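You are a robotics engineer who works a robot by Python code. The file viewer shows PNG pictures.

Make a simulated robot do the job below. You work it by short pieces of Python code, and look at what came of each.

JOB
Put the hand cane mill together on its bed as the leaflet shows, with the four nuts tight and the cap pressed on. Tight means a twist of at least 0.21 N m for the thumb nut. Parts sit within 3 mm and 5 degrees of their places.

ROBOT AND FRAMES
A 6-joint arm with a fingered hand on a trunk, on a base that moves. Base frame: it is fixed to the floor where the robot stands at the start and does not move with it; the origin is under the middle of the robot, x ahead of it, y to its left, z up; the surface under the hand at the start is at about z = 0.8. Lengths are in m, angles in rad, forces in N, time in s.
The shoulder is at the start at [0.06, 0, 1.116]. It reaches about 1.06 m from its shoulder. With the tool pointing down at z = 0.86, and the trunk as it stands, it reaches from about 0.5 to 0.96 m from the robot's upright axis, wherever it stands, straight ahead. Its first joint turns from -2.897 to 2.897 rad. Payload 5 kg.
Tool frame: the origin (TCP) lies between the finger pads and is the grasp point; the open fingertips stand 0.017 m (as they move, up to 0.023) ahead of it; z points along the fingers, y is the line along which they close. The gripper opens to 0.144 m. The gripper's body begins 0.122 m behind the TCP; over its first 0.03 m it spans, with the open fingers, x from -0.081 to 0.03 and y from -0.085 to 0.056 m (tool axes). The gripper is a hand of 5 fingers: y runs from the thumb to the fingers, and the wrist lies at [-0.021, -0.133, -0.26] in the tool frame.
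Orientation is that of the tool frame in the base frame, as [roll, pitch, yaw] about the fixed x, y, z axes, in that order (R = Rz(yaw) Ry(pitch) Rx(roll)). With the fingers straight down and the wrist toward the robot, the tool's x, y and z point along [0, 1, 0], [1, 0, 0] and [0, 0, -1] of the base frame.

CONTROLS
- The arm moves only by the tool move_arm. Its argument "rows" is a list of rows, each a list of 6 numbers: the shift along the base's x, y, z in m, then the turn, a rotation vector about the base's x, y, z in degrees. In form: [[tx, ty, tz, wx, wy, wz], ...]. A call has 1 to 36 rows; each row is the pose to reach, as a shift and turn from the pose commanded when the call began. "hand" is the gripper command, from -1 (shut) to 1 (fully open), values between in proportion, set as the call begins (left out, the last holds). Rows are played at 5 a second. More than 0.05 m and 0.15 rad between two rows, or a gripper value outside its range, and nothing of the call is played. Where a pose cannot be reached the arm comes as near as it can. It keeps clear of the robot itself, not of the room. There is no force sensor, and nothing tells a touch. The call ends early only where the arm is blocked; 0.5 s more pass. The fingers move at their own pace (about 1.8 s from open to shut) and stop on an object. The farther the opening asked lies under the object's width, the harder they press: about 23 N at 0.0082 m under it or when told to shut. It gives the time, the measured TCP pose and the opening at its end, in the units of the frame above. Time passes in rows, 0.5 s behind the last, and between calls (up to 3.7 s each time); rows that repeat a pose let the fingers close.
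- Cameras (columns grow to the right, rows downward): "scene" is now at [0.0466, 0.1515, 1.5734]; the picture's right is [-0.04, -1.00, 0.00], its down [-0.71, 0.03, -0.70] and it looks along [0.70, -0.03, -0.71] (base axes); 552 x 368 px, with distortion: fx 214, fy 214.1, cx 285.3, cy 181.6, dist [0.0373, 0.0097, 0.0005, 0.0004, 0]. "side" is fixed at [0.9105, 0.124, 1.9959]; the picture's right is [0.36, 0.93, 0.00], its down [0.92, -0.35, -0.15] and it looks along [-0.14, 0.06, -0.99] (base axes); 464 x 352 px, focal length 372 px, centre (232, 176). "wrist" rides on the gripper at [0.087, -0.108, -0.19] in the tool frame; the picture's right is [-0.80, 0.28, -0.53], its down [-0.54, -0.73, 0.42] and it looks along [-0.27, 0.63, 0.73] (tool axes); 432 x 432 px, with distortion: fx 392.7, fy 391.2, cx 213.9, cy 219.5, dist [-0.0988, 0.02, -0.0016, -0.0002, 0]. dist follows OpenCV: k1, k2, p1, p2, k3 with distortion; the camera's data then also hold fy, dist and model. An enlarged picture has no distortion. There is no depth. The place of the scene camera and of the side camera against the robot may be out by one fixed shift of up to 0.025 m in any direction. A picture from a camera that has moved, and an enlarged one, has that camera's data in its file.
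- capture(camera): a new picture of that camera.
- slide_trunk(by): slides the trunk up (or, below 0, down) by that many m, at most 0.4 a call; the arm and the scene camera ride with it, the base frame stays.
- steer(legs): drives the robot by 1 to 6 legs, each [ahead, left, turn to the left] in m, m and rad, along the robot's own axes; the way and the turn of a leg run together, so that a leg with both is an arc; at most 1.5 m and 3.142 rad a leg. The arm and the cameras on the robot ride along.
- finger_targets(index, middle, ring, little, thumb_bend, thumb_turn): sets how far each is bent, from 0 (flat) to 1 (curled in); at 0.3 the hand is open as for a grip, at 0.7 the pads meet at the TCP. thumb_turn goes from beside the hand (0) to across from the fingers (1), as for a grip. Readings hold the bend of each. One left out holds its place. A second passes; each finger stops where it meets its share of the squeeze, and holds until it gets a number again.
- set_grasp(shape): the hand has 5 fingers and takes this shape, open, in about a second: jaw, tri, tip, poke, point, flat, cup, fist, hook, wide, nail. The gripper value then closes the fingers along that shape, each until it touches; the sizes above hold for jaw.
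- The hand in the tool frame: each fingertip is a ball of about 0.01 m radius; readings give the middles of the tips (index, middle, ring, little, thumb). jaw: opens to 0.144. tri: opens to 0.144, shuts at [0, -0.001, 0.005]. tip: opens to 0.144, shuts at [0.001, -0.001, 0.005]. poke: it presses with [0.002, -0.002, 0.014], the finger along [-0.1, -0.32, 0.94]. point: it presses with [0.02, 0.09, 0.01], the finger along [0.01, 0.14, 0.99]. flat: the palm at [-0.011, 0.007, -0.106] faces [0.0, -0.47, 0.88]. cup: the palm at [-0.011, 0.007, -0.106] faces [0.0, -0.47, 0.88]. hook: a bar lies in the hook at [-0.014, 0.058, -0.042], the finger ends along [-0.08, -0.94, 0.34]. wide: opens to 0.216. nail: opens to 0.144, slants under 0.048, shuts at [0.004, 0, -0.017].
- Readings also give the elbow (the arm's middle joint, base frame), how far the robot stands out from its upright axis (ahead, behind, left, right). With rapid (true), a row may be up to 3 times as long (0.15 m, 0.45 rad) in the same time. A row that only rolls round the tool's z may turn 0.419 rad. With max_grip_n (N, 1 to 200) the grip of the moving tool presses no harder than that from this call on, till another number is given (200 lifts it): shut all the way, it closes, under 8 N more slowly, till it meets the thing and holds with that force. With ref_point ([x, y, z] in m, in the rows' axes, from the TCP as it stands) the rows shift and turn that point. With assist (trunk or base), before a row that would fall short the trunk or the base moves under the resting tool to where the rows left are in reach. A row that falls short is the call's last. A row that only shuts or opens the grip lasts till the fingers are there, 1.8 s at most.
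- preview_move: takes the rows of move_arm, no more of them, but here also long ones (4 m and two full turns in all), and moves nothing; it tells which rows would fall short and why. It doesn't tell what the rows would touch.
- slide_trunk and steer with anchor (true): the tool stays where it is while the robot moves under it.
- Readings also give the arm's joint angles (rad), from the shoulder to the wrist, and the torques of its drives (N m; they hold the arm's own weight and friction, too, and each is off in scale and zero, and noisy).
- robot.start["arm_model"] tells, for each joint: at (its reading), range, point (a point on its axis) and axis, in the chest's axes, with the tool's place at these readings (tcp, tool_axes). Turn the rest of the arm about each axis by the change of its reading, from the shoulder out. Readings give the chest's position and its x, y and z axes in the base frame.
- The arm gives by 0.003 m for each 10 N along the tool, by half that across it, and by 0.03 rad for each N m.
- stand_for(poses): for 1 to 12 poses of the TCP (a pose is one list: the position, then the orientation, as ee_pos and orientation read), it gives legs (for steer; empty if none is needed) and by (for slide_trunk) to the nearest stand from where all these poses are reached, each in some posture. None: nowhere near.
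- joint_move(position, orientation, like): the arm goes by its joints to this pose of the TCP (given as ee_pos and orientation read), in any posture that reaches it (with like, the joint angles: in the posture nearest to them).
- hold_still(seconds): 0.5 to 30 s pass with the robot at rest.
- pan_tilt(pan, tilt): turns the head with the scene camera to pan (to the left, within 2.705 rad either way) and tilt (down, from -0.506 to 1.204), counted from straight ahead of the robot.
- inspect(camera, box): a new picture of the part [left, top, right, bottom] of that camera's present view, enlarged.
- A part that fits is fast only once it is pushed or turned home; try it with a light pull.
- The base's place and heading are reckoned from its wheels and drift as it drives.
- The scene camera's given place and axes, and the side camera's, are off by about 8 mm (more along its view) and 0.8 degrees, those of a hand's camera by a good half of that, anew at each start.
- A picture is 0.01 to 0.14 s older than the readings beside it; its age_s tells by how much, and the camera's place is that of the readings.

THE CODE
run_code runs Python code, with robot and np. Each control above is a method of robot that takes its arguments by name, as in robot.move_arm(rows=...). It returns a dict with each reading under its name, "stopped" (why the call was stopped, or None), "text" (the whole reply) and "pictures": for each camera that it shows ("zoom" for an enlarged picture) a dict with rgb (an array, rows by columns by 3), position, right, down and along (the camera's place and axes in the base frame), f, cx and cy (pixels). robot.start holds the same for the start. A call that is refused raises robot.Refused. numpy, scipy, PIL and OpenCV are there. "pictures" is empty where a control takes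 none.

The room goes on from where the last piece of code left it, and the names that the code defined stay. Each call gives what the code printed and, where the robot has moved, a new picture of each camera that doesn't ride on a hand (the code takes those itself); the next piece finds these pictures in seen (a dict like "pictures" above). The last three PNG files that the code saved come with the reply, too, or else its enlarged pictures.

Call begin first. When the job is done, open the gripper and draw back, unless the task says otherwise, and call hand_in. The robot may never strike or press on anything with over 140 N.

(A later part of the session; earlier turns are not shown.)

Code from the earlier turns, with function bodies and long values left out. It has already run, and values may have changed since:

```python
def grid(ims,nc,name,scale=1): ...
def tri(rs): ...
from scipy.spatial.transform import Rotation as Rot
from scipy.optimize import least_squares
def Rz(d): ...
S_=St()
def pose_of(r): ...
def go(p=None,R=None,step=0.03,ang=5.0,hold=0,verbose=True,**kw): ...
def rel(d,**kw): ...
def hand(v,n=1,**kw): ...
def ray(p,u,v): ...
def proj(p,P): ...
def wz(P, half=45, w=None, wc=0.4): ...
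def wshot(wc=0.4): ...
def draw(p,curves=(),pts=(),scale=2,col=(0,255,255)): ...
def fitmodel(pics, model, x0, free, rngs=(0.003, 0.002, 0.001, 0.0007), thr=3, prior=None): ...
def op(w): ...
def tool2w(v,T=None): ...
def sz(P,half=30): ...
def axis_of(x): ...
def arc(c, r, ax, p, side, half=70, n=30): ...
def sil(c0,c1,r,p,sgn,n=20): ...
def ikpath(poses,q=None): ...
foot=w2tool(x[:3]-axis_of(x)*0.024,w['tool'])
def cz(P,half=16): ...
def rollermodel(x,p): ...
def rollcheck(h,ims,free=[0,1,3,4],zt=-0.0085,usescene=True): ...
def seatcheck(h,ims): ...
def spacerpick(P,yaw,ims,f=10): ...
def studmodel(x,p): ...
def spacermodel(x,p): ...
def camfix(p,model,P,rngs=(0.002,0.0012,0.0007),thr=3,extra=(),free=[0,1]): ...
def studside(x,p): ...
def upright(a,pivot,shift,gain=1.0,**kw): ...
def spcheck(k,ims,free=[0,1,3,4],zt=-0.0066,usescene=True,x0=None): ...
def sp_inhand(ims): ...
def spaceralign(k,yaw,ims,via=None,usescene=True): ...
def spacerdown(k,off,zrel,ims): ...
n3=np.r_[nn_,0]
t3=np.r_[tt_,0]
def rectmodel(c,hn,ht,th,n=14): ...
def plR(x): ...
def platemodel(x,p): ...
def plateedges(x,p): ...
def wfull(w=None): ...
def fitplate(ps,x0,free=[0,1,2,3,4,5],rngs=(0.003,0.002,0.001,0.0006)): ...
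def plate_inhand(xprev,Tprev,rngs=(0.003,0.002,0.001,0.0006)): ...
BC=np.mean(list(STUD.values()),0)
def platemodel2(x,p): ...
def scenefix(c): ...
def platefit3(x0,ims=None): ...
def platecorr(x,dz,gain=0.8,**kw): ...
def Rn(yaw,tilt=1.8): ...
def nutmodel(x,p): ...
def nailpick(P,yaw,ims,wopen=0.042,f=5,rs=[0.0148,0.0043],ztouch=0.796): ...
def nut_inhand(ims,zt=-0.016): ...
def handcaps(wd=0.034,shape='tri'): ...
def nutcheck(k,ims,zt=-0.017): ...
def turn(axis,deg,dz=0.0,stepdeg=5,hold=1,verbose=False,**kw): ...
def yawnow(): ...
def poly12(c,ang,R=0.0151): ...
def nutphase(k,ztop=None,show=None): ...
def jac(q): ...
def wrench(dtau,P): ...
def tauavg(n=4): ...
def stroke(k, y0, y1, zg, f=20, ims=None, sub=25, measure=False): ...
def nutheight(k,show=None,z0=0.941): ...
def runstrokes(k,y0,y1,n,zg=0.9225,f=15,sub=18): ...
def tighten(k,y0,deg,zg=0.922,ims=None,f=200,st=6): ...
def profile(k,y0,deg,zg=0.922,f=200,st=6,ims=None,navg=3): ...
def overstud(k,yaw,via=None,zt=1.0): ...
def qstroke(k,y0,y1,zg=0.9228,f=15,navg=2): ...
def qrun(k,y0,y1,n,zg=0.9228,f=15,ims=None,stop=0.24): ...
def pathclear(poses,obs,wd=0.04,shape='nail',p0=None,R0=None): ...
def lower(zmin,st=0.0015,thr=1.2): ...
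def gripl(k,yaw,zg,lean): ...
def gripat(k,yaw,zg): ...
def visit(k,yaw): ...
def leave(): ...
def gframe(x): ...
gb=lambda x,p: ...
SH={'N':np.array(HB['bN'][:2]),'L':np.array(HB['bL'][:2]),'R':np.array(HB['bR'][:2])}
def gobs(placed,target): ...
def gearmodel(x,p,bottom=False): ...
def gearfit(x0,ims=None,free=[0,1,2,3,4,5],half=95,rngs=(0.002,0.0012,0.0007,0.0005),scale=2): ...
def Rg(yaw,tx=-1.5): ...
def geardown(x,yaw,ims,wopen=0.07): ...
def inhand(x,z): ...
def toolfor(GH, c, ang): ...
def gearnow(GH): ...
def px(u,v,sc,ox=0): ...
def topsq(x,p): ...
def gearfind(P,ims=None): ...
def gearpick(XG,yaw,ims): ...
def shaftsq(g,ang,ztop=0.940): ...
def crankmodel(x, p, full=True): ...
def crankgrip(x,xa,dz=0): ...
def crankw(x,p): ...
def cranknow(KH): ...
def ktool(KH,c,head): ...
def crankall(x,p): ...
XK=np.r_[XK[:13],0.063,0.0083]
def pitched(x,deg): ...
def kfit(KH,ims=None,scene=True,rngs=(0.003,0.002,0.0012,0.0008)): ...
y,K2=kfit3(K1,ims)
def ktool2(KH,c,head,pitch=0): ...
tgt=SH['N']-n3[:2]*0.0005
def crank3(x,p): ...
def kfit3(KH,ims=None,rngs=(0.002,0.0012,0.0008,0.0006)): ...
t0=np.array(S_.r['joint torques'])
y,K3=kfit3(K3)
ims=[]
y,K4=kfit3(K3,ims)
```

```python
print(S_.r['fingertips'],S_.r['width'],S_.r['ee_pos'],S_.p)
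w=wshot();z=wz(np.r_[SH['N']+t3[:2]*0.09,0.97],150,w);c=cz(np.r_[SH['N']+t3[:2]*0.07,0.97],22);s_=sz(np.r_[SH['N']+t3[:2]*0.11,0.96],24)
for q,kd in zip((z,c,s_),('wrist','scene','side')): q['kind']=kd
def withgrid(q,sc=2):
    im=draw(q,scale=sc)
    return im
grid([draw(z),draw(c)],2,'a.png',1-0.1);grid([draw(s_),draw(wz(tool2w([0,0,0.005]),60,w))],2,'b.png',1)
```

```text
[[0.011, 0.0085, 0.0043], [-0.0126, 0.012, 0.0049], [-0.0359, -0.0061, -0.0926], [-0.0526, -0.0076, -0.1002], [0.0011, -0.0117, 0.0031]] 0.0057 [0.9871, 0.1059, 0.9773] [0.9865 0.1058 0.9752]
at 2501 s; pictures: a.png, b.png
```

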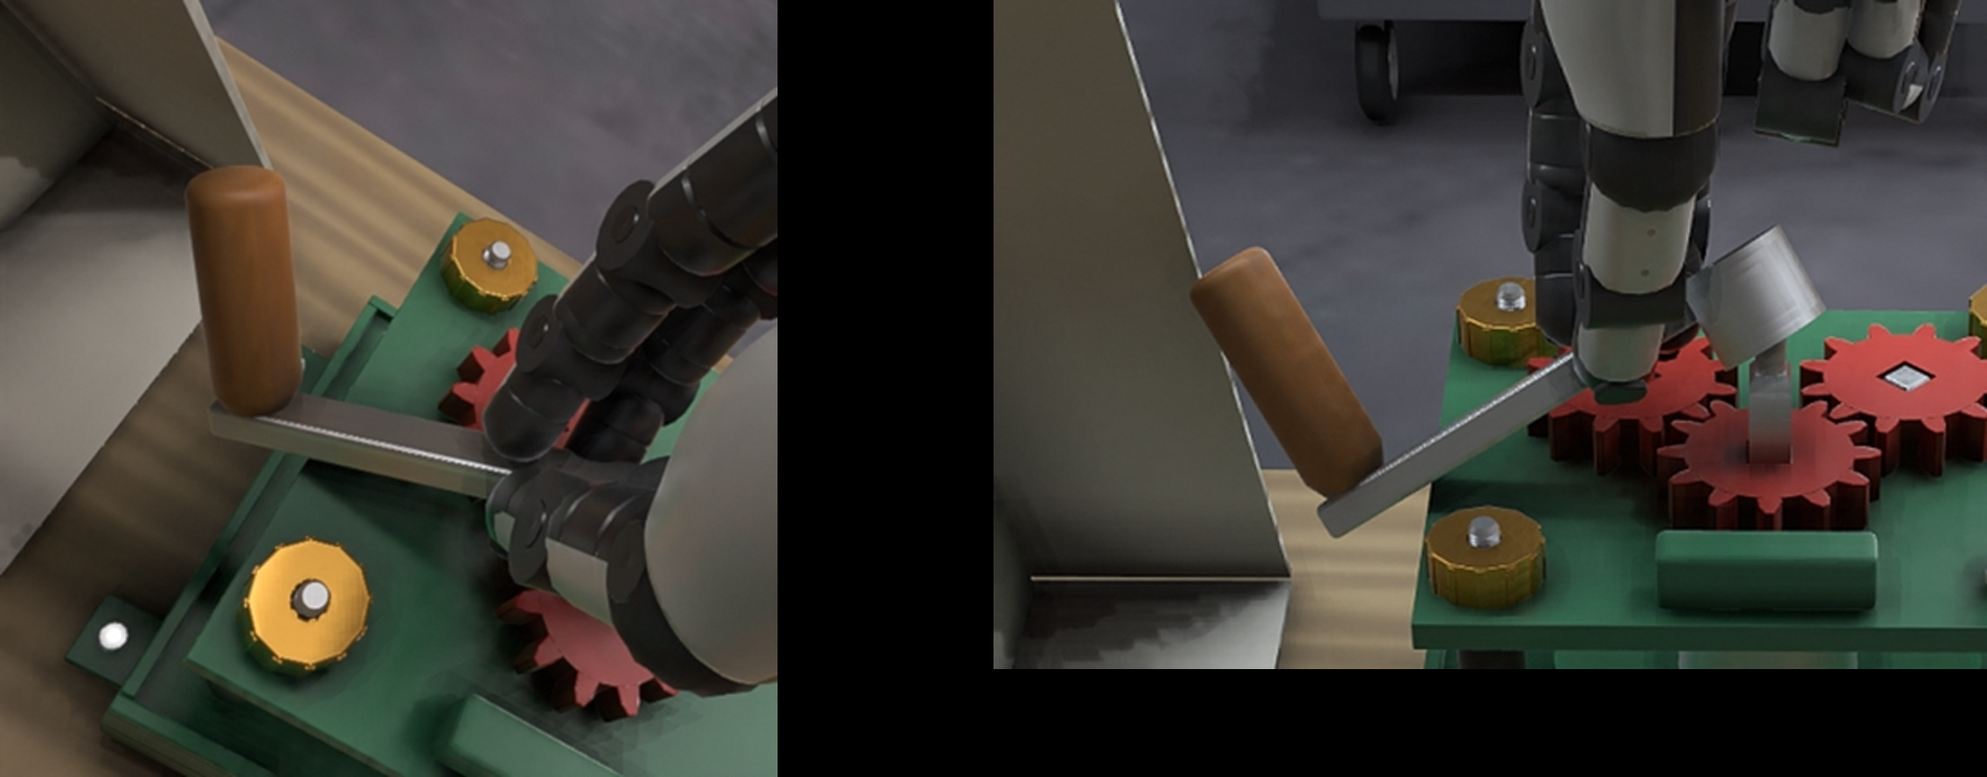

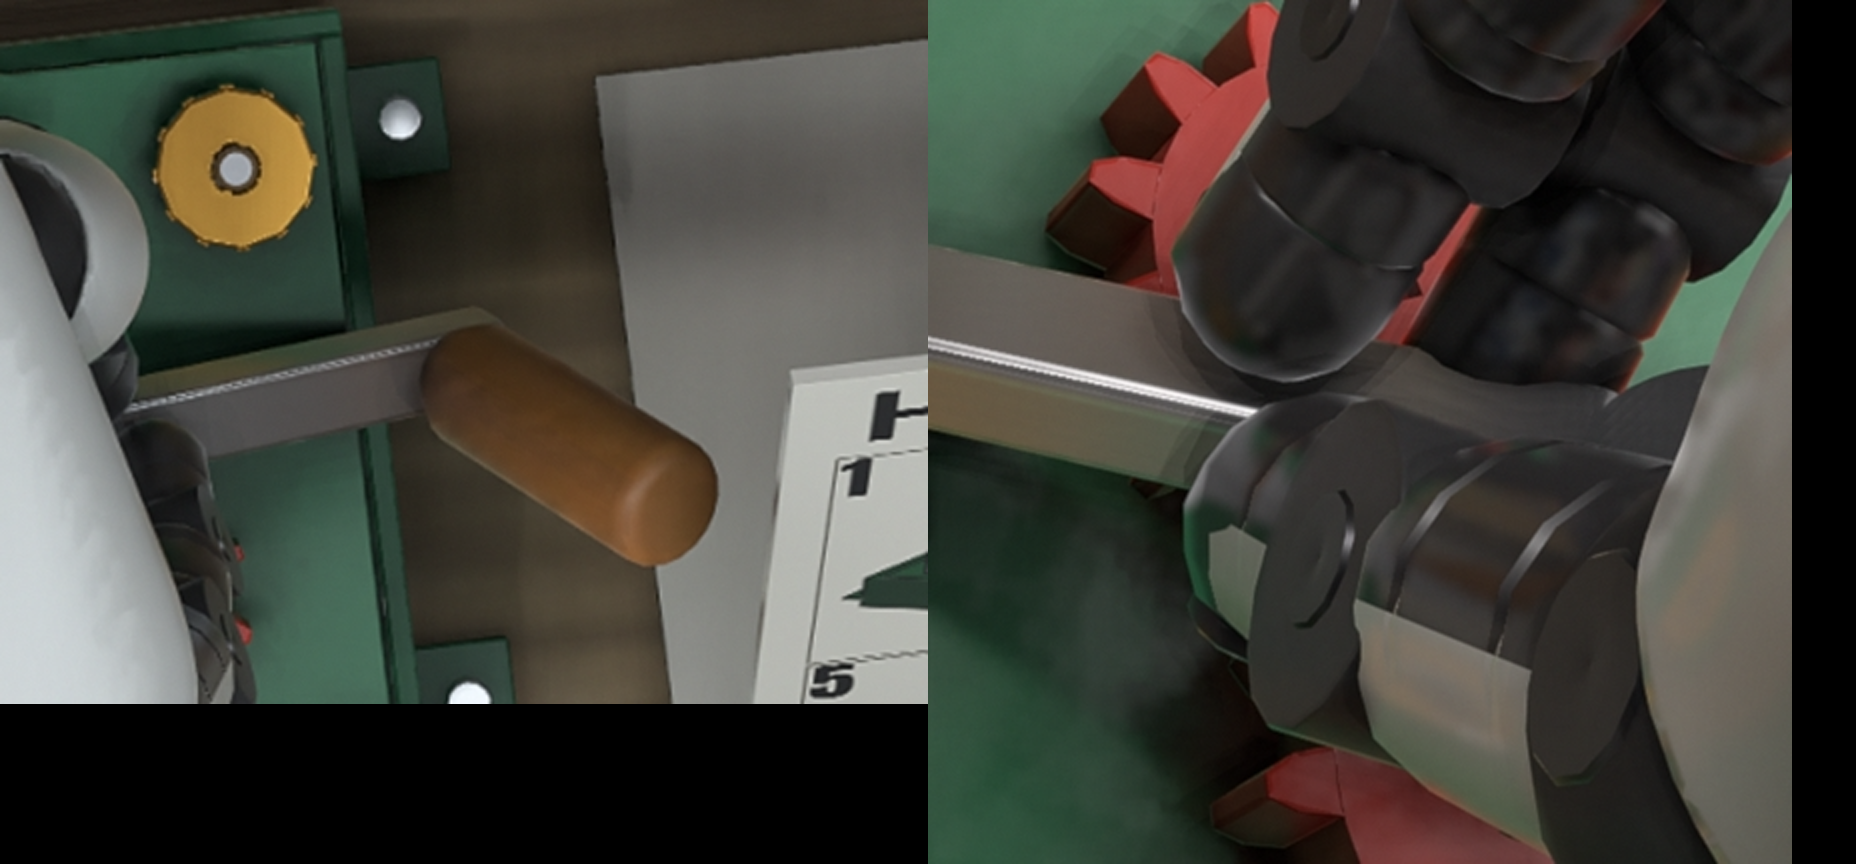

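```python
Ht,r=tri([ray(z,*px(237,183,0.9)),ray(c,*px(1228,270,0.9,993.6)),ray(s_,*px(668,502,1))]);print('handle top',Ht,r)
Ae,r=tri([ray(z,*px(213,434,0.9)),ray(c,*px(1335,538,0.9,993.6)),ray(s_,*px(475,307,1))]);print('arm end',Ae,r)
def pose6(x): return x[:3],Rot.from_rotvec(x[3:]).as_matrix()
def res(x):
    p,Q=pose6(x);o=[(p+Q@[0.1175,0,0.0645]-Ht)*1e3,(p+Q@[0.128,0.0077,-0.0087]-Ae)*1e3]
    o.append((proj(c,p)[0]-px(1732,258,0.9,993.6))*0.35);o.append((proj(c,p+Q@[0,0,-0.0233])[0]-px(1779,335,0.9,993.6))*0.35)
    return np.concatenate(o)
s=least_squares(res,np.r_[SH['N'],0.995,Rot.from_matrix(Rz(75)@Rot.from_euler('yx',[28,15],degrees=True).as_matrix()).as_rotvec()]);p,Q=pose6(s.x);print(p,Q,np.round(s.fun,1))
def gframe(x):
    a=axis_of(x);v=np.cross([0,0,1.],a);sn=np.linalg.norm(v);v=v/max(sn,1e-12)*np.arcsin(min(sn,1));return Rot.from_rotvec(v).as_matrix()@Rz(np.degrees(x[5]))
def xof(p,Q):
    a=Q[:,2];x=np.r_[p,a[0]/a[2],a[1]/a[2],0,XK[6:]];Z=gframe(x).T@Q;x[5]=np.arctan2(Z[1,0],Z[0,0]);return x
def cranknow(KH):
    p,R=pose_of(S_.r);return xof(p+R@KH[0],R@KH[1])
def crankT(x,p):
    Q=gframe(x);c=x[:3];L=lambda P:(np.array(P)@Q.T+c);a=Q[:,2];out=[];kind=p['kind']
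    for sg in (1,-1): out.append((sil(L([x[11],0,0.008]),L([x[11],0,0.055]),x[12],p,sg,25),False))
    out.append((L(np.linspace([0.075,x[9],-x[14]+0.0005],[0.122,x[9],-x[14]+0.0005],30)),False))
    out.append((L(np.linspace([0.128,x[9],-0.007],[0.128,x[9],-0.002],8)),False))
    if kind!='scene': out.append((L(np.linspace([0.07,-x[9],-x[10]],[0.1,-x[9],-x[10]],20)),False))
    else:
        for sg in (1,-1): out.append((sil(L([0,0,-0.010]),L([0,0,-0.021]),x[6],p,sg,14),False))
        out.append((arc(c-a*x[8],x[6],a,p,1,50),False));out.append((arc(c,x[6],a,p,-1,50),False))
    return out
y,e,n=fitmodel([z,c,s_],crankT,xof(p,Q),[0,1,2,3,4,5],rngs=(0.002,0.0012,0.0008));Q=gframe(y);p=y[:3];print(p,Q,e,n)
print('euler ZYX',Rot.from_matrix(Q).as_euler('ZYX',degrees=True))
print('pin top in crank',np.round(Q.T@(np.r_[SH['N'],0.975]-p)*1e3,1))
for nm,t in zip(('index','middle','thumb'),(0,1,4)): print(nm,np.round(Q.T@(tool2w(S_.r['fingertips'][t])-p)*1e3,1))
for xa in (0.04,0.05,0.06,0.07,0.08,0.09,0.10,0.128):
    for sy in (1,-1):
        P=p+Q@[xa,sy*0.0077,-0.0087];d=P-np.r_[BC[:2],0];print(xa,sy,'n %.4f t %.4f z %.4f'%(d@n3,d@t3,P[2]),'dL %.4f'%np.linalg.norm(P[:2]-SH['L']))
grid([draw(q,[C for C,_ in crankT(y,q)],scale=1) for q in (z,c,s_)],3,'a.png',1.2);XT=y
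```

```text
handle top [1.0363 0.2    0.9763] [0.000529019325303212, 0.00039154117580887605, 0.00036651326400569025]
arm end [0.9973 0.1837 0.917 ] [0.0007622013797774163, 0.0003223538906303641, 0.0005352283636248233]
[1.0126 0.0693 0.9752] [[-0.0372 -0.895   0.4444]
 [ 0.9036  0.1597  0.3974]
 [-0.4267  0.4164  0.8029]] [ 0.5  1.1  0.6 -0.3 -0.9 -0.2  0.5  0.  -0.1  0.5]
[1.0075 0.0718 0.9779] [[ 0.0117 -0.8799  0.475 ]
 [ 0.887   0.2284  0.4013]
 [-0.4616  0.4167  0.7832]] 0.13086303335793859 214
euler ZYX [89.2456 27.4873 28.014 ]
pin top in crank [ -0.   27.7 -18.5]
index [40.9 16.9  8.6]
middle [21.7 10.8 -4.3]
thumb [35.8 34.4 -4.8]
0.04 1 n -0.0089 t 0.0398 z 0.9558 dL 0.0246
0.04 -1 n 0.0051 t 0.0399 z 0.9494 dL 0.0107
0.05 1 n -0.0111 t 0.0484 z 0.9512 dL 0.0287
0.05 -1 n 0.0029 t 0.0485 z 0.9448 dL 0.0165
0.06 1 n -0.0133 t 0.0570 z 0.9466 dL 0.0346
0.06 -1 n 0.0007 t 0.0571 z 0.9402 dL 0.0242
0.07 1 n -0.0154 t 0.0656 z 0.9420 dL 0.0416
0.07 -1 n -0.0014 t 0.0657 z 0.9356 dL 0.0325
0.08 1 n -0.0176 t 0.0742 z 0.9374 dL 0.0492
0.08 -1 n -0.0036 t 0.0743 z 0.9309 dL 0.0411
0.09 1 n -0.0198 t 0.0828 z 0.9327 dL 0.0571
0.09 -1 n -0.0058 t 0.0829 z 0.9263 dL 0.0497
0.1 1 n -0.0220 t 0.0914 z 0.9281 dL 0.0653
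0.1 -1 n -0.0080 t 0.0915 z 0.9217 dL 0.0585
0.128 1 n -0.0281 t 0.1154 z 0.9152 dL 0.0889
0.128 -1 n -0.0141 t 0.1155 z 0.9088 dL 0.0831
at 2501 s; pictures: a.png
```

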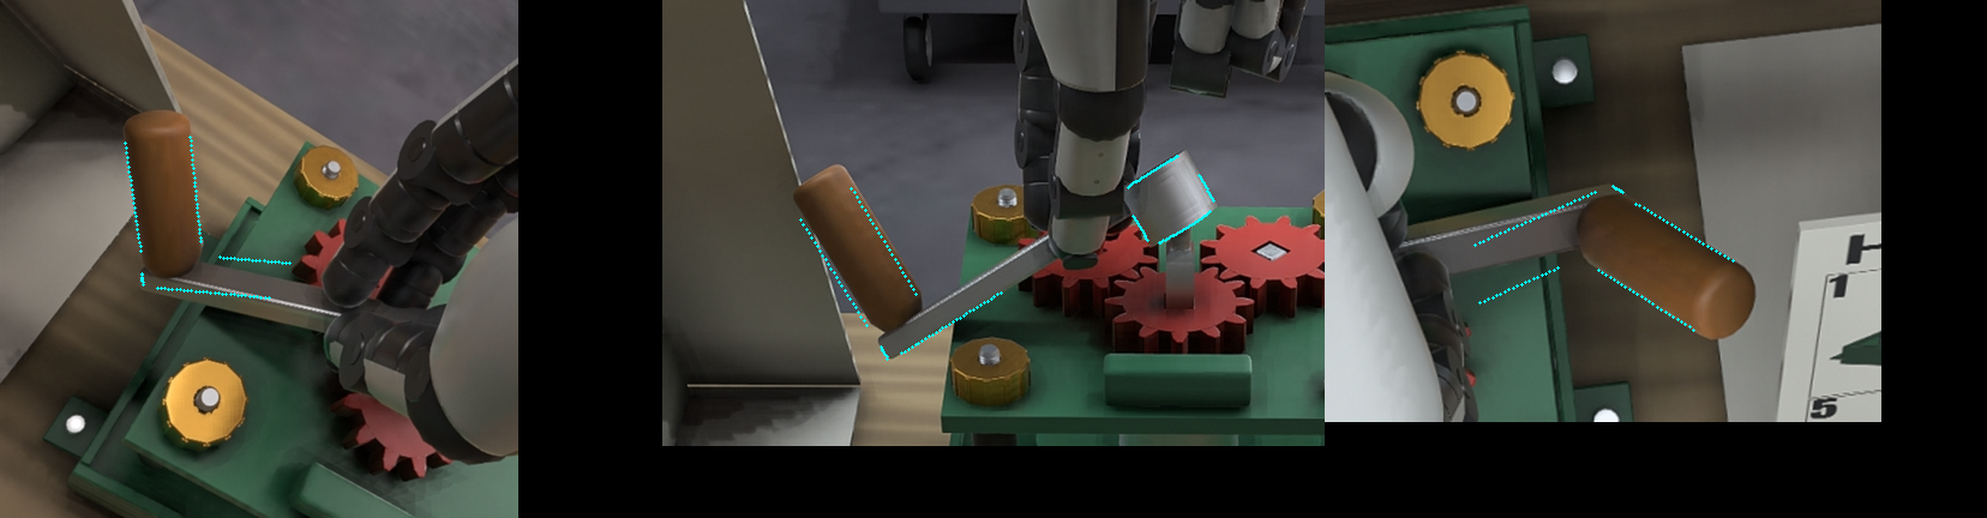

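```python
LN=[(s_,px(130,411,1),(0.0072,-0.0012)),(s_,px(440,341,1),(0.0072,-0.0012)),(s_,px(208,457,1),(-0.0076,-0.0015)),(s_,px(425,420,1),(-0.0076,-0.0015)),(s_,px(140,375,1),(0.0076,-0.0085)),(s_,px(470,308,1),(0.0076,-0.0085)),
(z,px(300,421,0.9),(0.0072,-0.0012)),(z,px(510,471,0.9),(0.0072,-0.0012)),(z,px(215,434,0.9),(0.0076,-0.0085)),(z,px(490,497,0.9),(0.0076,-0.0085)),(z,px(300,393,0.9),(-0.0076,-0.0015)),(z,px(485,427,0.9),(-0.0076,-0.0015)),
(c,px(1385,467,0.9,993.6),(0.0072,-0.0012)),(c,px(1568,358,0.9,993.6),(0.0072,-0.0012)),(c,px(1340,537,0.9,993.6),(0.0076,-0.0085)),(c,px(1590,387,0.9,993.6),(0.0076,-0.0085))]
def res(x):
    p,Q=pose6(x);o=[(p+Q@[0.1175,0,0.0645]-Ht)*1e3*0.5,(p+Q@[0.128,0.0077,-0.0087]-Ae)*1e3*0.5]
    o.append((proj(c,p)[0]-px(1732,258,0.9,993.6))*0.15);o.append((proj(c,p+Q@[0,0,-0.0233])[0]-px(1779,335,0.9,993.6))*0.15)
    for q,uv,(yy,zz) in LN:
        o_,d=ray(q,*uv);nn=np.cross(d,Q[:,0]);nn/=np.linalg.norm(nn);o.append([(p+Q@[0,yy,zz]-o_)@nn*1e3])
    return np.concatenate(o)
s=least_squares(res,np.r_[0.985,0.075,0.99,Rot.from_matrix(Rz(80)@Rot.from_euler('xy',[25,30],degrees=True).as_matrix()).as_rotvec()]);p,Q=pose6(s.x);print(p,np.round(s.fun,1))
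y,e,n=fitmodel([z,c,s_],crankT,xof(p,Q),[0,1,2,3,4,5],rngs=(0.001,0.0007));Q=gframe(y);p=y[:3];print(p,e,n)
print('euler ZYX',Rot.from_matrix(Q).as_euler('ZYX',degrees=True))
print('pin top in crank',np.round(Q.T@(np.r_[SH['N'],0.975]-p)*1e3,1))
for nm,t in zip(('index','middle','thumb'),(0,1,4)): print(nm,np.round(Q.T@(tool2w(S_.r['fingertips'][t])-p)*1e3,1))
for xa in (0.05,0.06,0.07,0.08,0.09,0.10,0.11,0.128):
    for sy in (-1,):
        P=p+Q@[xa,sy*0.0077,-0.0087];d=P-np.r_[BC[:2],0];print(xa,sy,'n %.4f t %.4f z %.4f'%(d@n3,d@t3,P[2]),'dL %.4f'%np.linalg.norm(P[:2]-SH['L']))
grid([draw(q,[C for C,_ in crankT(y,q)],scale=1) for q in (z,c,s_)],3,'a.png',1.2);XT=y
```

```text
[0.9853 0.0779 0.9907] [ 0.9  0.2  0.5  0.2 -0.5  0.2 -0.3 -0.1 -0.3  0.3 -1.3 -0.7  0.6 -1.4  0.7  0.3 -0.9  0.1  1.3  1.3  0.6 -0.6 -1.5 -0.8  0.5  0.8]
[0.9875 0.0772 0.9892] 0.08536236963425352 155
euler ZYX [79.0276 32.277  24.2058]
pin top in crank [  0.1   3.8 -20.1]
index [42.   0.9  7.4]
middle [24.4 -8.8 -5.4]
thumb [34.1 16.9 -6.3]
0.05 -1 n -0.0099 t 0.0464 z 0.9531 dL 0.0269
0.06 -1 n -0.0105 t 0.0548 z 0.9478 dL 0.0311
0.07 -1 n -0.0111 t 0.0633 z 0.9424 dL 0.0368
0.08 -1 n -0.0117 t 0.0717 z 0.9371 dL 0.0434
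0.09 -1 n -0.0123 t 0.0801 z 0.9317 dL 0.0506
0.1 -1 n -0.0129 t 0.0886 z 0.9264 dL 0.0581
0.11 -1 n -0.0135 t 0.0970 z 0.9211 dL 0.0658
0.128 -1 n -0.0145 t 0.1122 z 0.9115 dL 0.0801
at 2501 s; pictures: a.png
```

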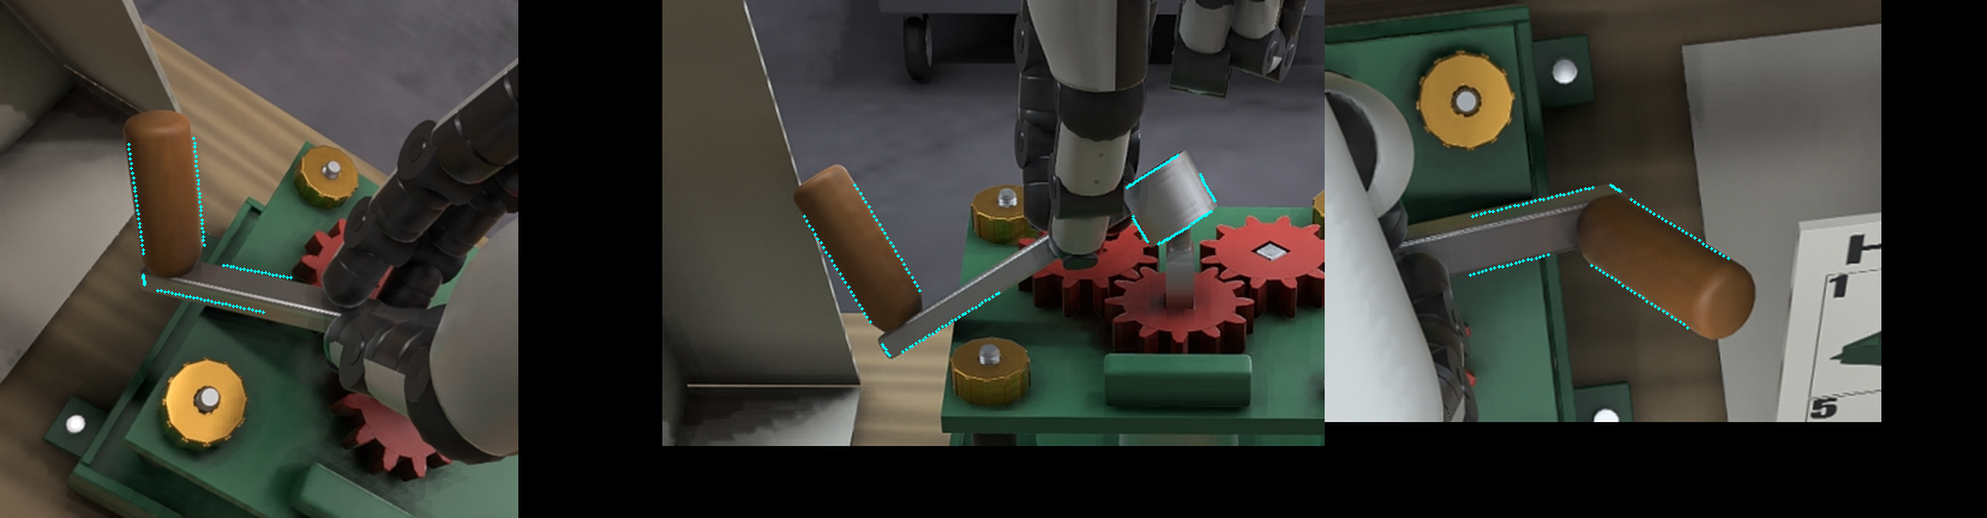

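```python
Q=gframe(XT);p=XT[:3]
Apin=np.r_[SH['N'],0.973];Bedge=p+Q@[0.1,-0.005,-0.0087];ax=(Bedge-Apin)/np.linalg.norm(Bedge-Apin)
P0,R0=S_.p.copy(),S_.R.copy()
def about(deg,P=None,R=None):
    G=Rot.from_rotvec(ax*np.radians(deg)).as_matrix();P=P0 if P is None else P;R=R0 if R is None else R
    return Apin+G@(P-Apin),G@R
for d in (-12,-24): print(d,Rot.from_matrix(about(d,p,Q)[1]).as_euler('ZYX',degrees=True),about(d)[0])
path=[about(-12),about(-24)];ikpath(path);pathclear(path,gobs('NLR','N'),0.005,'tri')
ims=[]
def look(ims):
    z=wz(np.r_[SH['N']+t3[:2]*0.08,0.96],140);c=cz(np.r_[SH['N']+t3[:2]*0.05,0.97],17);ims+=[z,c]
t0=np.array(S_.r['joint torques'])
for d in (-6,-12):
    pp,RR=about(d);go(pp,RR,step=0.003,ang=2,hold=1);print(np.round(np.array(S_.r['joint torques'])-t0,1),[S_.r['fingertips'][i] for i in (0,1,4)]);look(ims)
grid(ims,2,'a.png',1.5)
```

```text
-12 [77.6301 33.6733 11.5838] [0.9827 0.1069 0.9749]
-24 [75.8748 34.7768 -1.2647] [0.979  0.1076 0.9738]
[0.9827 0.1069 0.9749] q [ 0.09  0.24  0.    1.66  0.11  0.45 -0.25] err 0.0000 min|q6| 0.45
[0.979  0.1076 0.9738] q [ 0.11  0.17  0.    1.84  0.92  0.21 -1.06] err 0.0000 min|q6| 0.21
[0.983 0.107 0.975] clear 12.7 mm sN [-0.012  0.012  0.005]
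[0.979 0.108 0.974] clear 13.6 mm sN [-0.012  0.012  0.005]
t=2501.7 pos [0.9857 0.1066 0.976 ] err mm [1.1 0.2 0.8] deg [ 0.16  0.01 -0.18] w 0.0048 stop None
[ 0.2 -0.2 -0.2 -0.9  0.2 -0.3 -0. ] [[0.011, 0.0085, 0.0043], [-0.0111, 0.0109, 0.0053], [0.0016, -0.0124, 0.0026]]
t=2502.8 pos [0.9842 0.1069 0.9777] err mm [1.5 0.  2.8] deg [ 0.14 -0.02 -0.2 ] w 0.0052 stop None
[ 2.   0.8 -0.4 -1.2 -0.  -0.6 -0.1] [[0.0115, 0.0088, 0.0045], [-0.0131, 0.0106, 0.0047], [0.0017, -0.012, 0.0036]]
at 2503 s; pictures: scene, side, a.png
```

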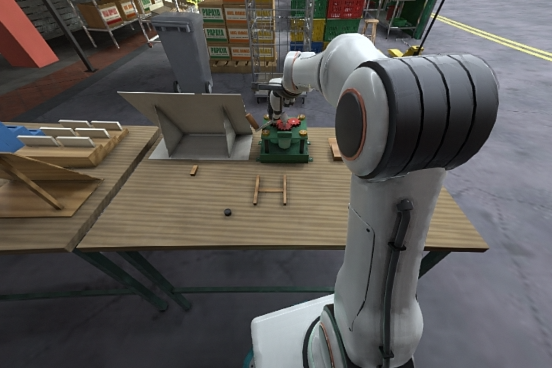

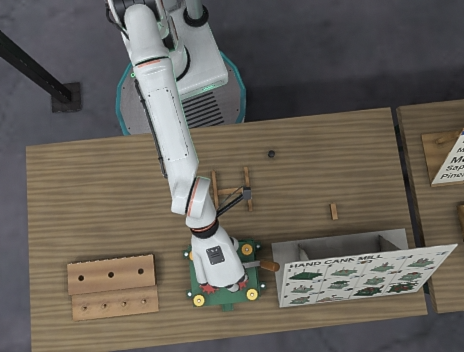

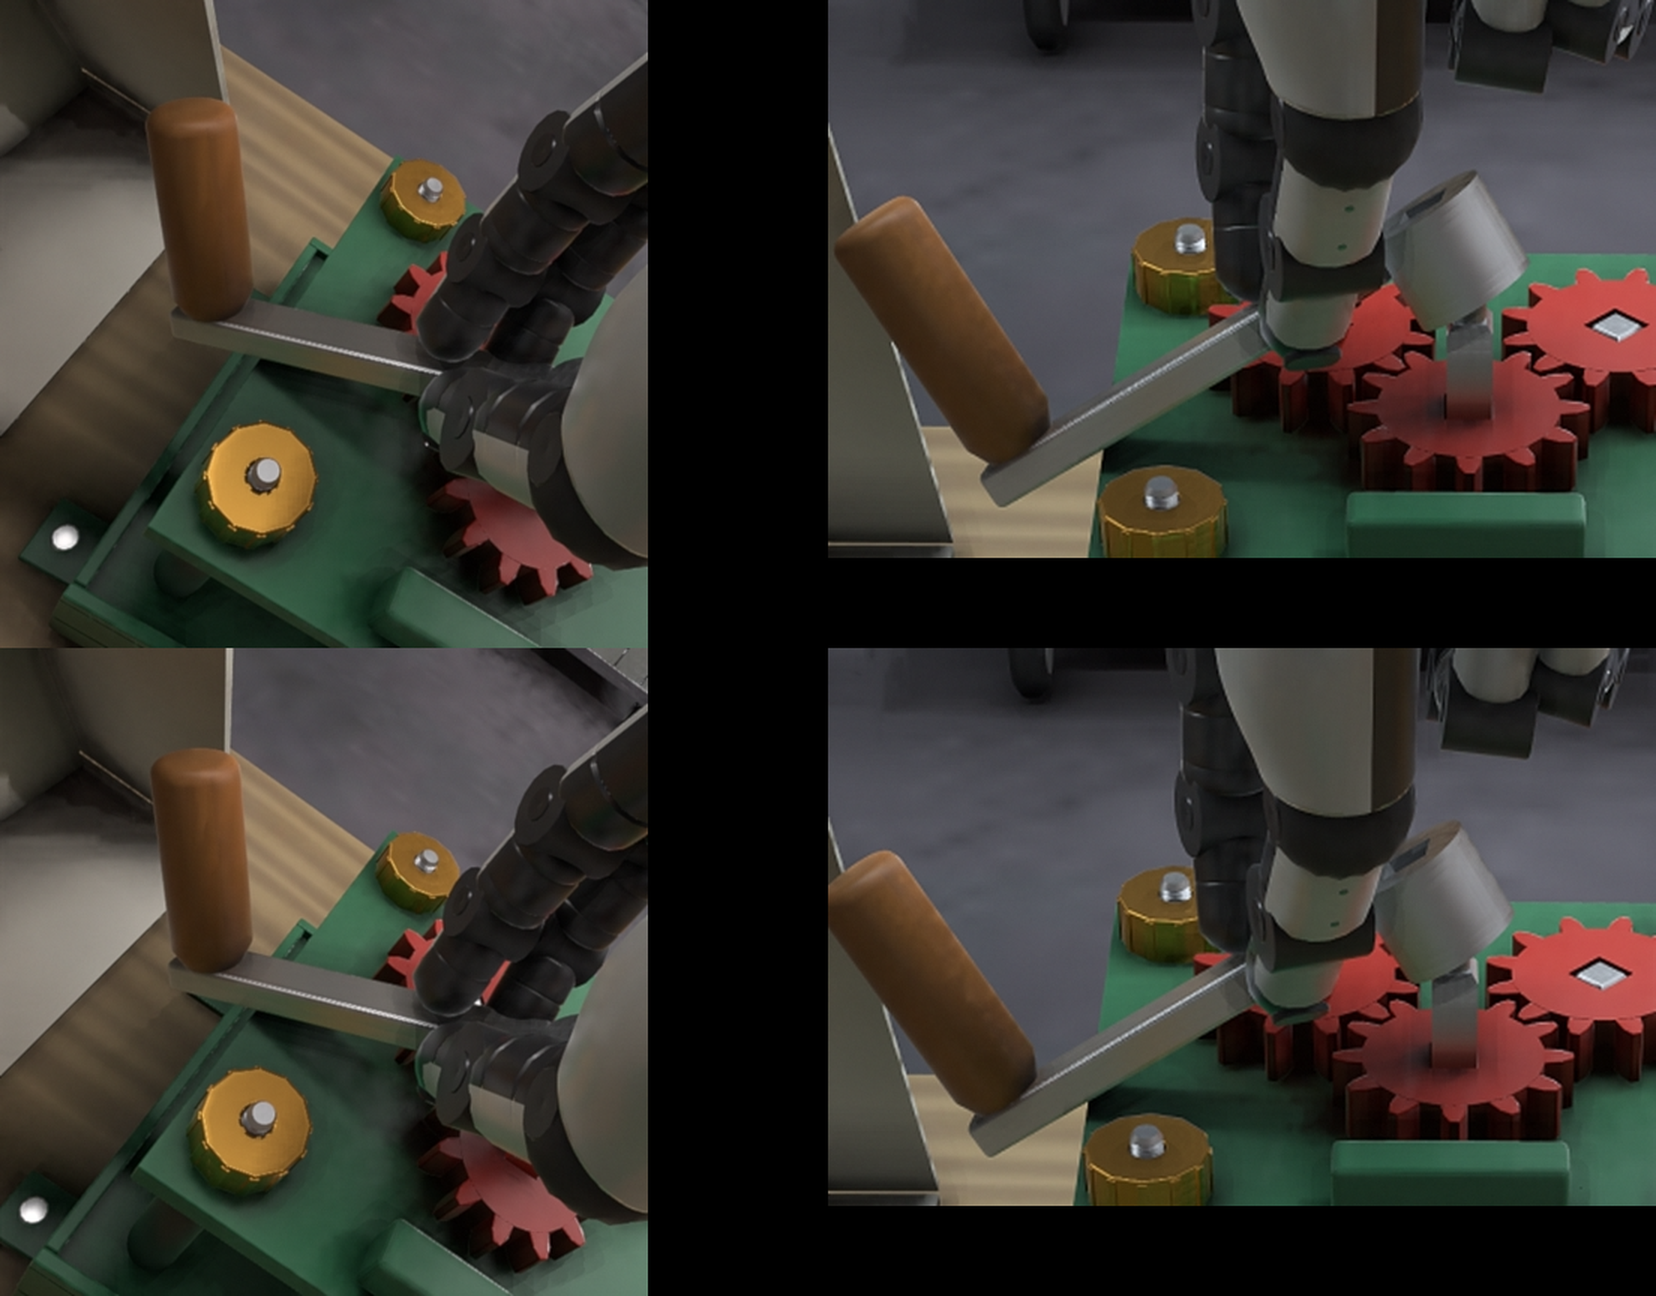

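```python
KT=inhand(XT,z)
def tfit(x,ims=None,rngs=(0.003,0.002,0.0012,0.0008)):
    w=wshot();P=[wz(np.r_[SH['N']+t3[:2]*0.09,0.97],150,w),cz(np.r_[SH['N']+t3[:2]*0.07,0.97],22),sz(np.r_[SH['N']+t3[:2]*0.11,0.96],24)]
    for q,kd in zip(P,('wrist','scene','side')): q['kind']=kd
    y,e,n=fitmodel(P,crankT,x,[0,1,2,3,4,5],rngs=rngs,prior=lambda xx:np.r_[(xx[:3]-x[:3])*100,(xx[3:6]-x[3:6])*3]);Q=gframe(y)
    print('crank',np.round(y[:3],4),'ZYX',np.round(Rot.from_matrix(Q).as_euler('ZYX',degrees=True),1),'res %.3f'%e,n,'pin top in crank',np.round(Q.T@(np.r_[SH['N'],0.975]-y[:3])*1e3,1))
    print('   tips in crank',[np.round(Q.T@(tool2w(S_.r['fingertips'][t])-y[:3])*1e3,1) for t in (0,1,4)])
    if ims is not None: ims+=[draw(q,[C for C,_ in crankT(y,q)],scale=1) for q in P]
    return y,inhand(y,P[0])
y,KT=tfit(cranknow(KT))
for d in (-17,-22):
    pp,RR=about(d);go(pp,RR,step=0.003,ang=1.3,hold=1);print(np.round(np.array(S_.r['joint torques'])-t0,1),S_.r['joint angles'])
    ims=[];y,KT=tfit(cranknow(KT),ims)
ims.append(cz(np.r_[SH['N'],0.972],7));grid(ims,2,'a.png',1.5)
```

```text
crank [0.979  0.081  0.9894] ZYX [74.1 33.4  9.9] res 0.141 303 pin top in crank [ -1.4  -1.4 -18.2]
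   tips in crank [array([41.6, -2. ,  8.9]), array([ 23.2, -11.2,  -4.6]), array([32.9, 14. , -5.2])]
t=2504.0 pos [0.9818 0.1065 0.9753] err mm [ 0.7 -0.7  0.8] deg [ 0.08 -0.08 -0.19] w 0.0048 stop None
[ 1.7  1.4 -0.1 -1.4  0.  -0.8 -0. ] [0.101, 0.201, 0.0, 1.735, 0.298, 0.333, -0.428]
crank [0.9753 0.0821 0.9897] ZYX [72.3 33.8  2.8] res 0.136 249 pin top in crank [ -1.1  -3.4 -18.2]
   tips in crank [array([42.2, -1.4, 10.3]), array([ 24. , -12.8,  -4.2]), array([31.6, 13.1, -4.8])]
t=2505.0 pos [0.9802 0.1091 0.9746] err mm [0.6 1.6 0.6] deg [-0.18  0.12  0.07] w 0.0056 stop None
[ 1.6  2.8 -0.  -1.4  0.4 -0.5 -0.1] [0.11, 0.176, 0.0, 1.803, 0.66, 0.244, -0.796]
crank [0.9752 0.0828 0.9893] ZYX [71.3 33.9 -3.1] res 0.107 189 pin top in crank [ -1.8  -2.1 -18.6]
   tips in crank [array([41.2, -2.6,  9.7]), array([ 23.3, -11.4,  -4.6]), array([32.4, 13.7, -5.5])]
at 2505 s; pictures: scene, side, a.png
```

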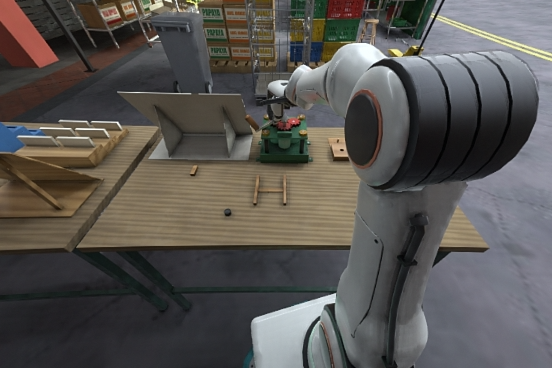

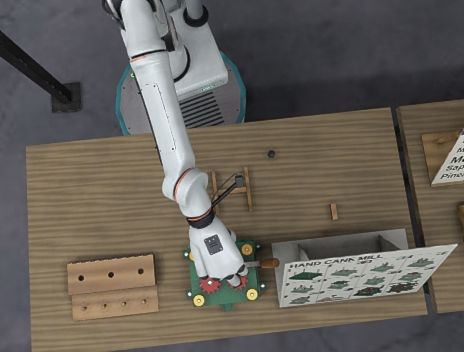

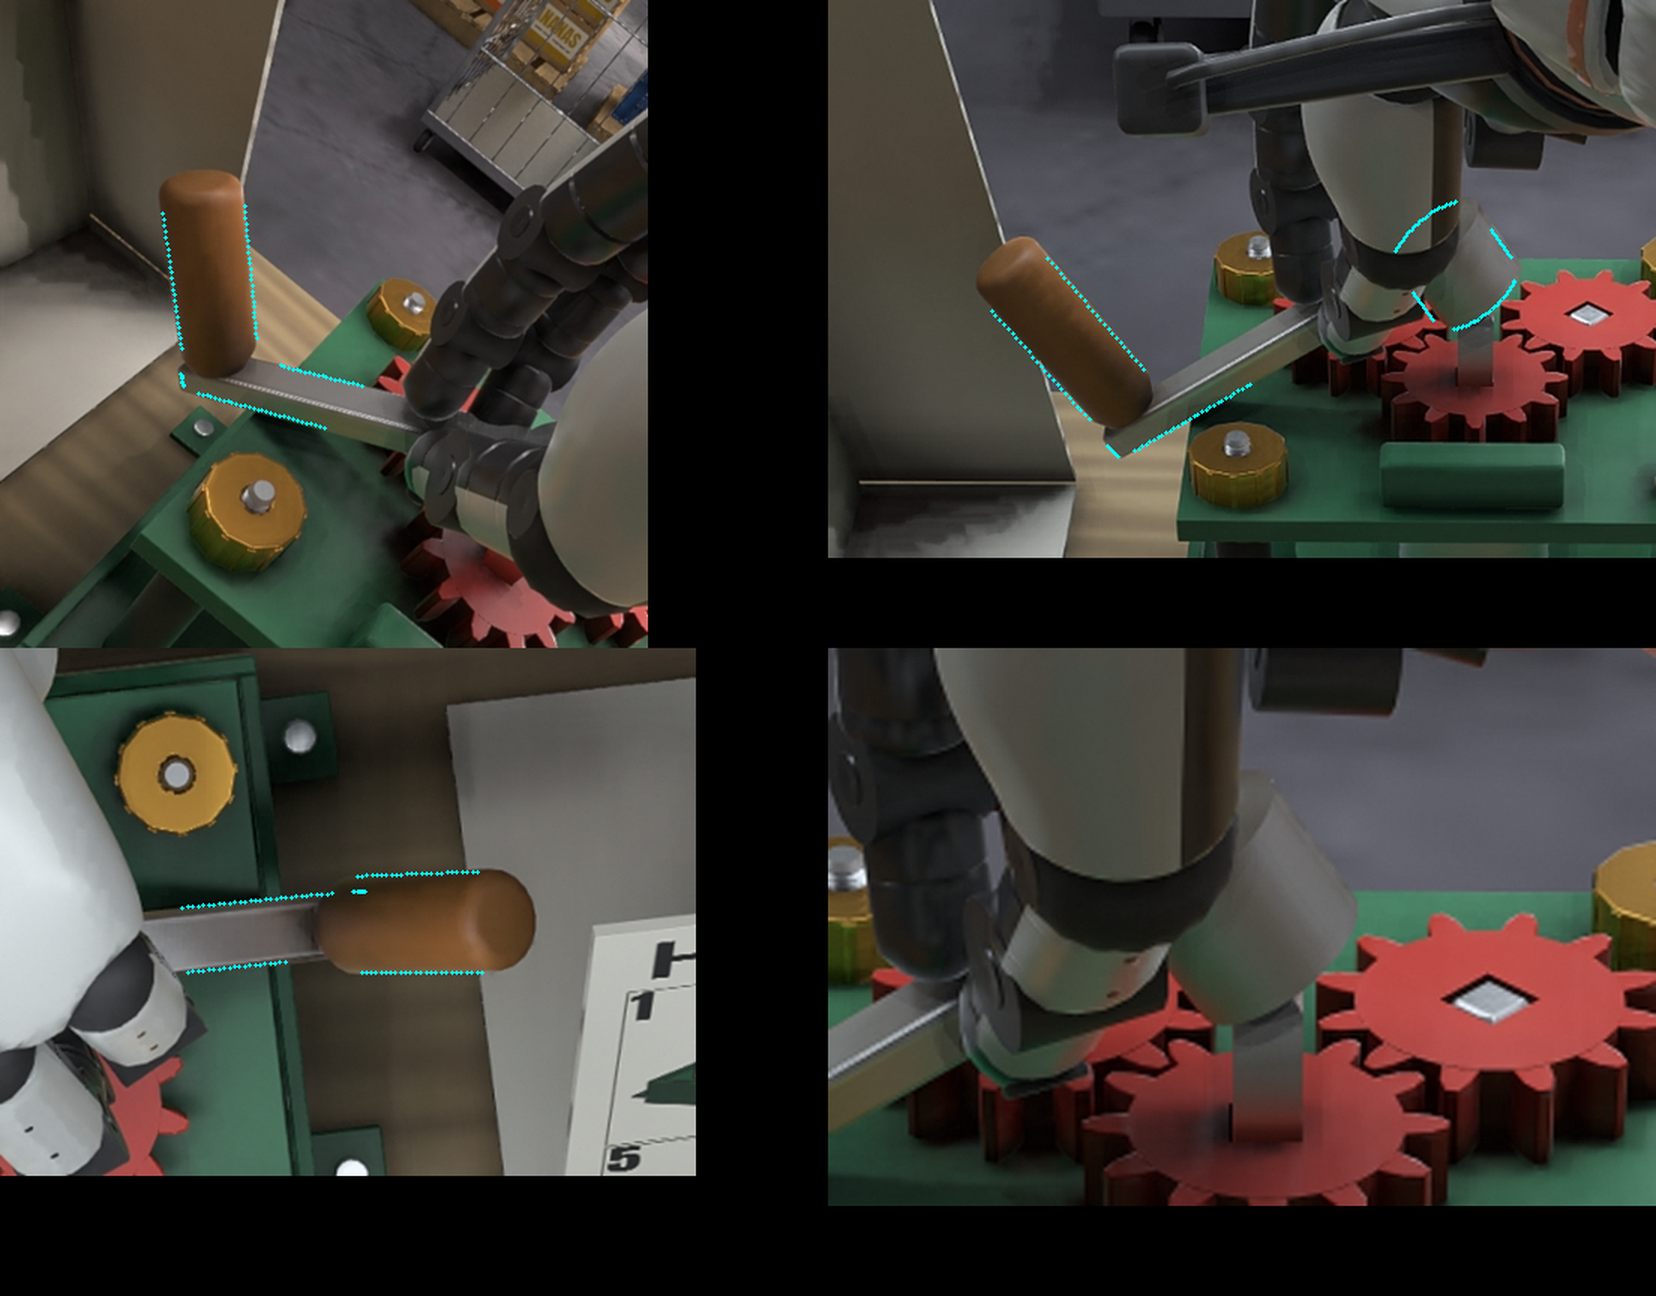

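```python
pp,RR=about(-20.5);go(pp,RR,step=0.003,ang=1.3,hold=1,verbose=False)
y,KT=tfit(cranknow(KT));Q=gframe(y);t0=tauavg(2);p_0=np.array(S_.r['ee_pos'])
for i in range(2):
    rel(Q[:,0]*0.002,hold=1,verbose=False);t1=tauavg(2)
    print('F',np.round(wrench(t1-t0,S_.p),1),'moved',np.round((np.array(S_.r['ee_pos'])-p_0)*1e3,1))
    ims=[];y2,K_=tfit(y,ims)
ims.append(cz(np.r_[SH['N'],0.972],7));grid(ims,2,'a.png',1.5)
```

```text
crank [0.9756 0.0819 0.9882] ZYX [72.3 33.  -4.5] res 0.137 227 pin top in crank [ -2.1  -0.8 -17.2]
   tips in crank [array([41.7, -1.7, 10.6]), array([ 26.4, -10.9,  -1.7]), array([32.1, 15.7, -5.1])]
F [ 2.   3.2 -2.7 -0.1 -0.   0.1] moved [1.4 1.3 2.3]
crank [0.9706 0.0833 0.992 ] ZYX [71.1 33.2 -1.1] res 0.156 124 pin top in crank [  0.3  -7.2 -20.3]
   tips in crank [array([45.7, -5.4,  7.7]), array([ 27.8, -17.1,  -7.2]), array([34.6,  7.7, -7.5])]
F [ 2.4  4.1 -4.7 -0.  -0.   0.3] moved [1.  3.4 1.8]
crank [0.9726 0.084  0.9906] ZYX [71.9 34.2 -0.8] res 0.132 120 pin top in crank [ -1.3  -5.5 -19.8]
   tips in crank [array([45.9, -2.8,  8.2]), array([ 27.8, -15.7,  -6.2]), array([34.8,  9.6, -6.4])]
at 2509 s; pictures: scene, side, a.png
```

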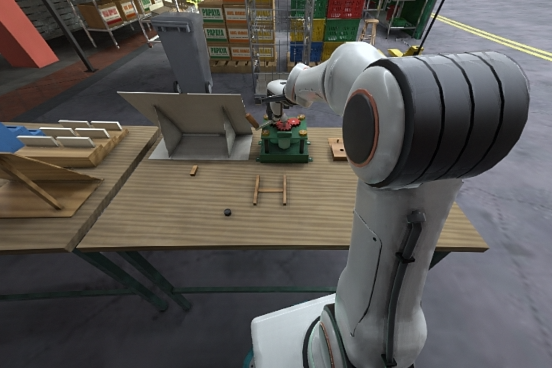

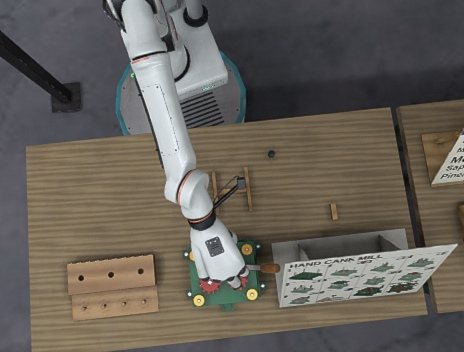

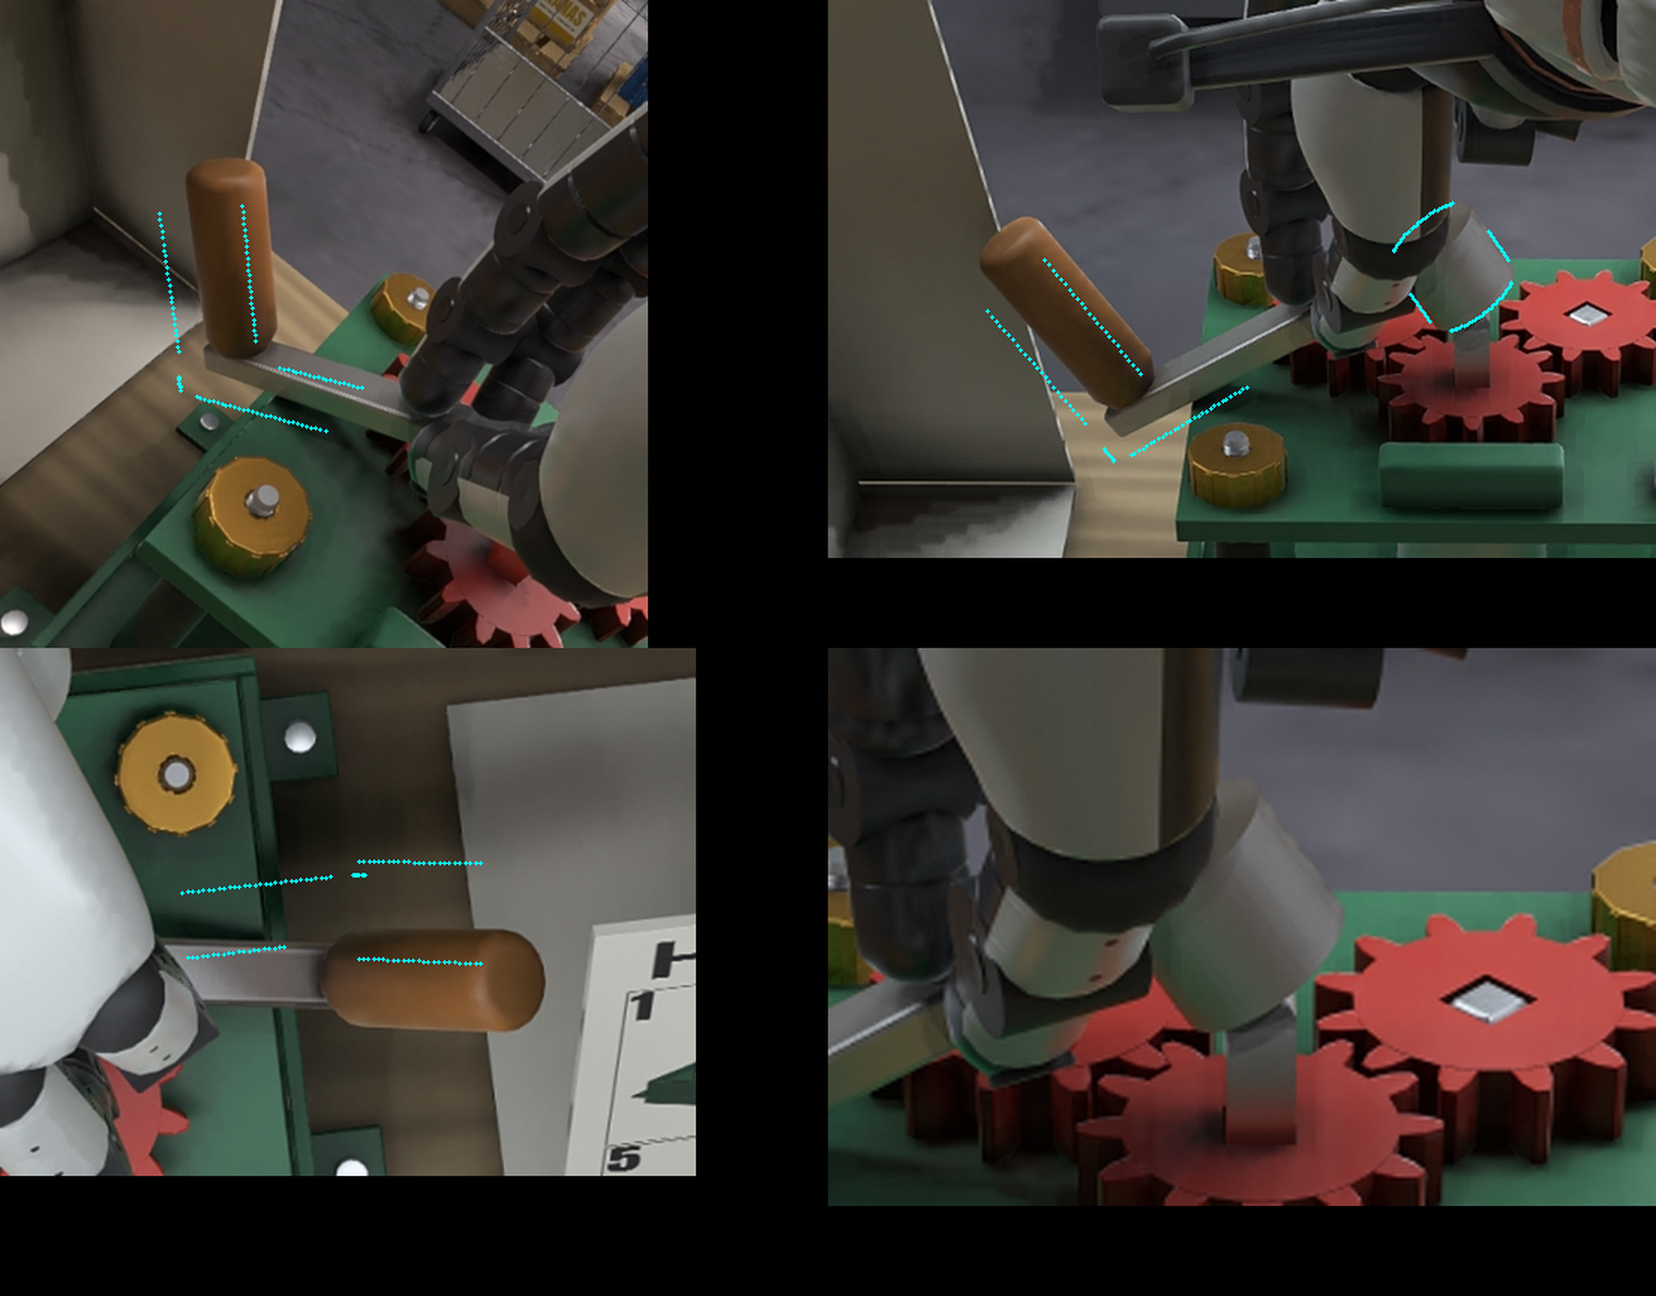

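```python
rel(-Q[:,0]*0.003,hold=1,verbose=False)
ims=[]
hand(op(0.013),n=2,max_grip_n=10);look(ims)
hand(op(0.024),n=2);look(ims);print(S_.r['fingertips'])
grid(ims,2,'a.png',1.5)
```

```text
t=2510.6 pos [0.9809 0.1073 0.9737] err mm [ 0.6 -0.9  0.1] deg [-0.18  0.24 -0.03] w 0.0132 stop None
t=2511.6 pos [0.9809 0.1074 0.9739] err mm [ 0.6 -0.8  0.3] deg [-0.18  0.24 -0.03] w 0.0234 stop None
[[0.0126, 0.0217, 0.0046], [-0.0125, 0.0229, 0.0054], [-0.0357, -0.0096, -0.0785], [-0.0513, -0.0125, -0.0879], [0.0001, -0.0231, 0.0037]]
at 2512 s; pictures: scene, side, a.png
```

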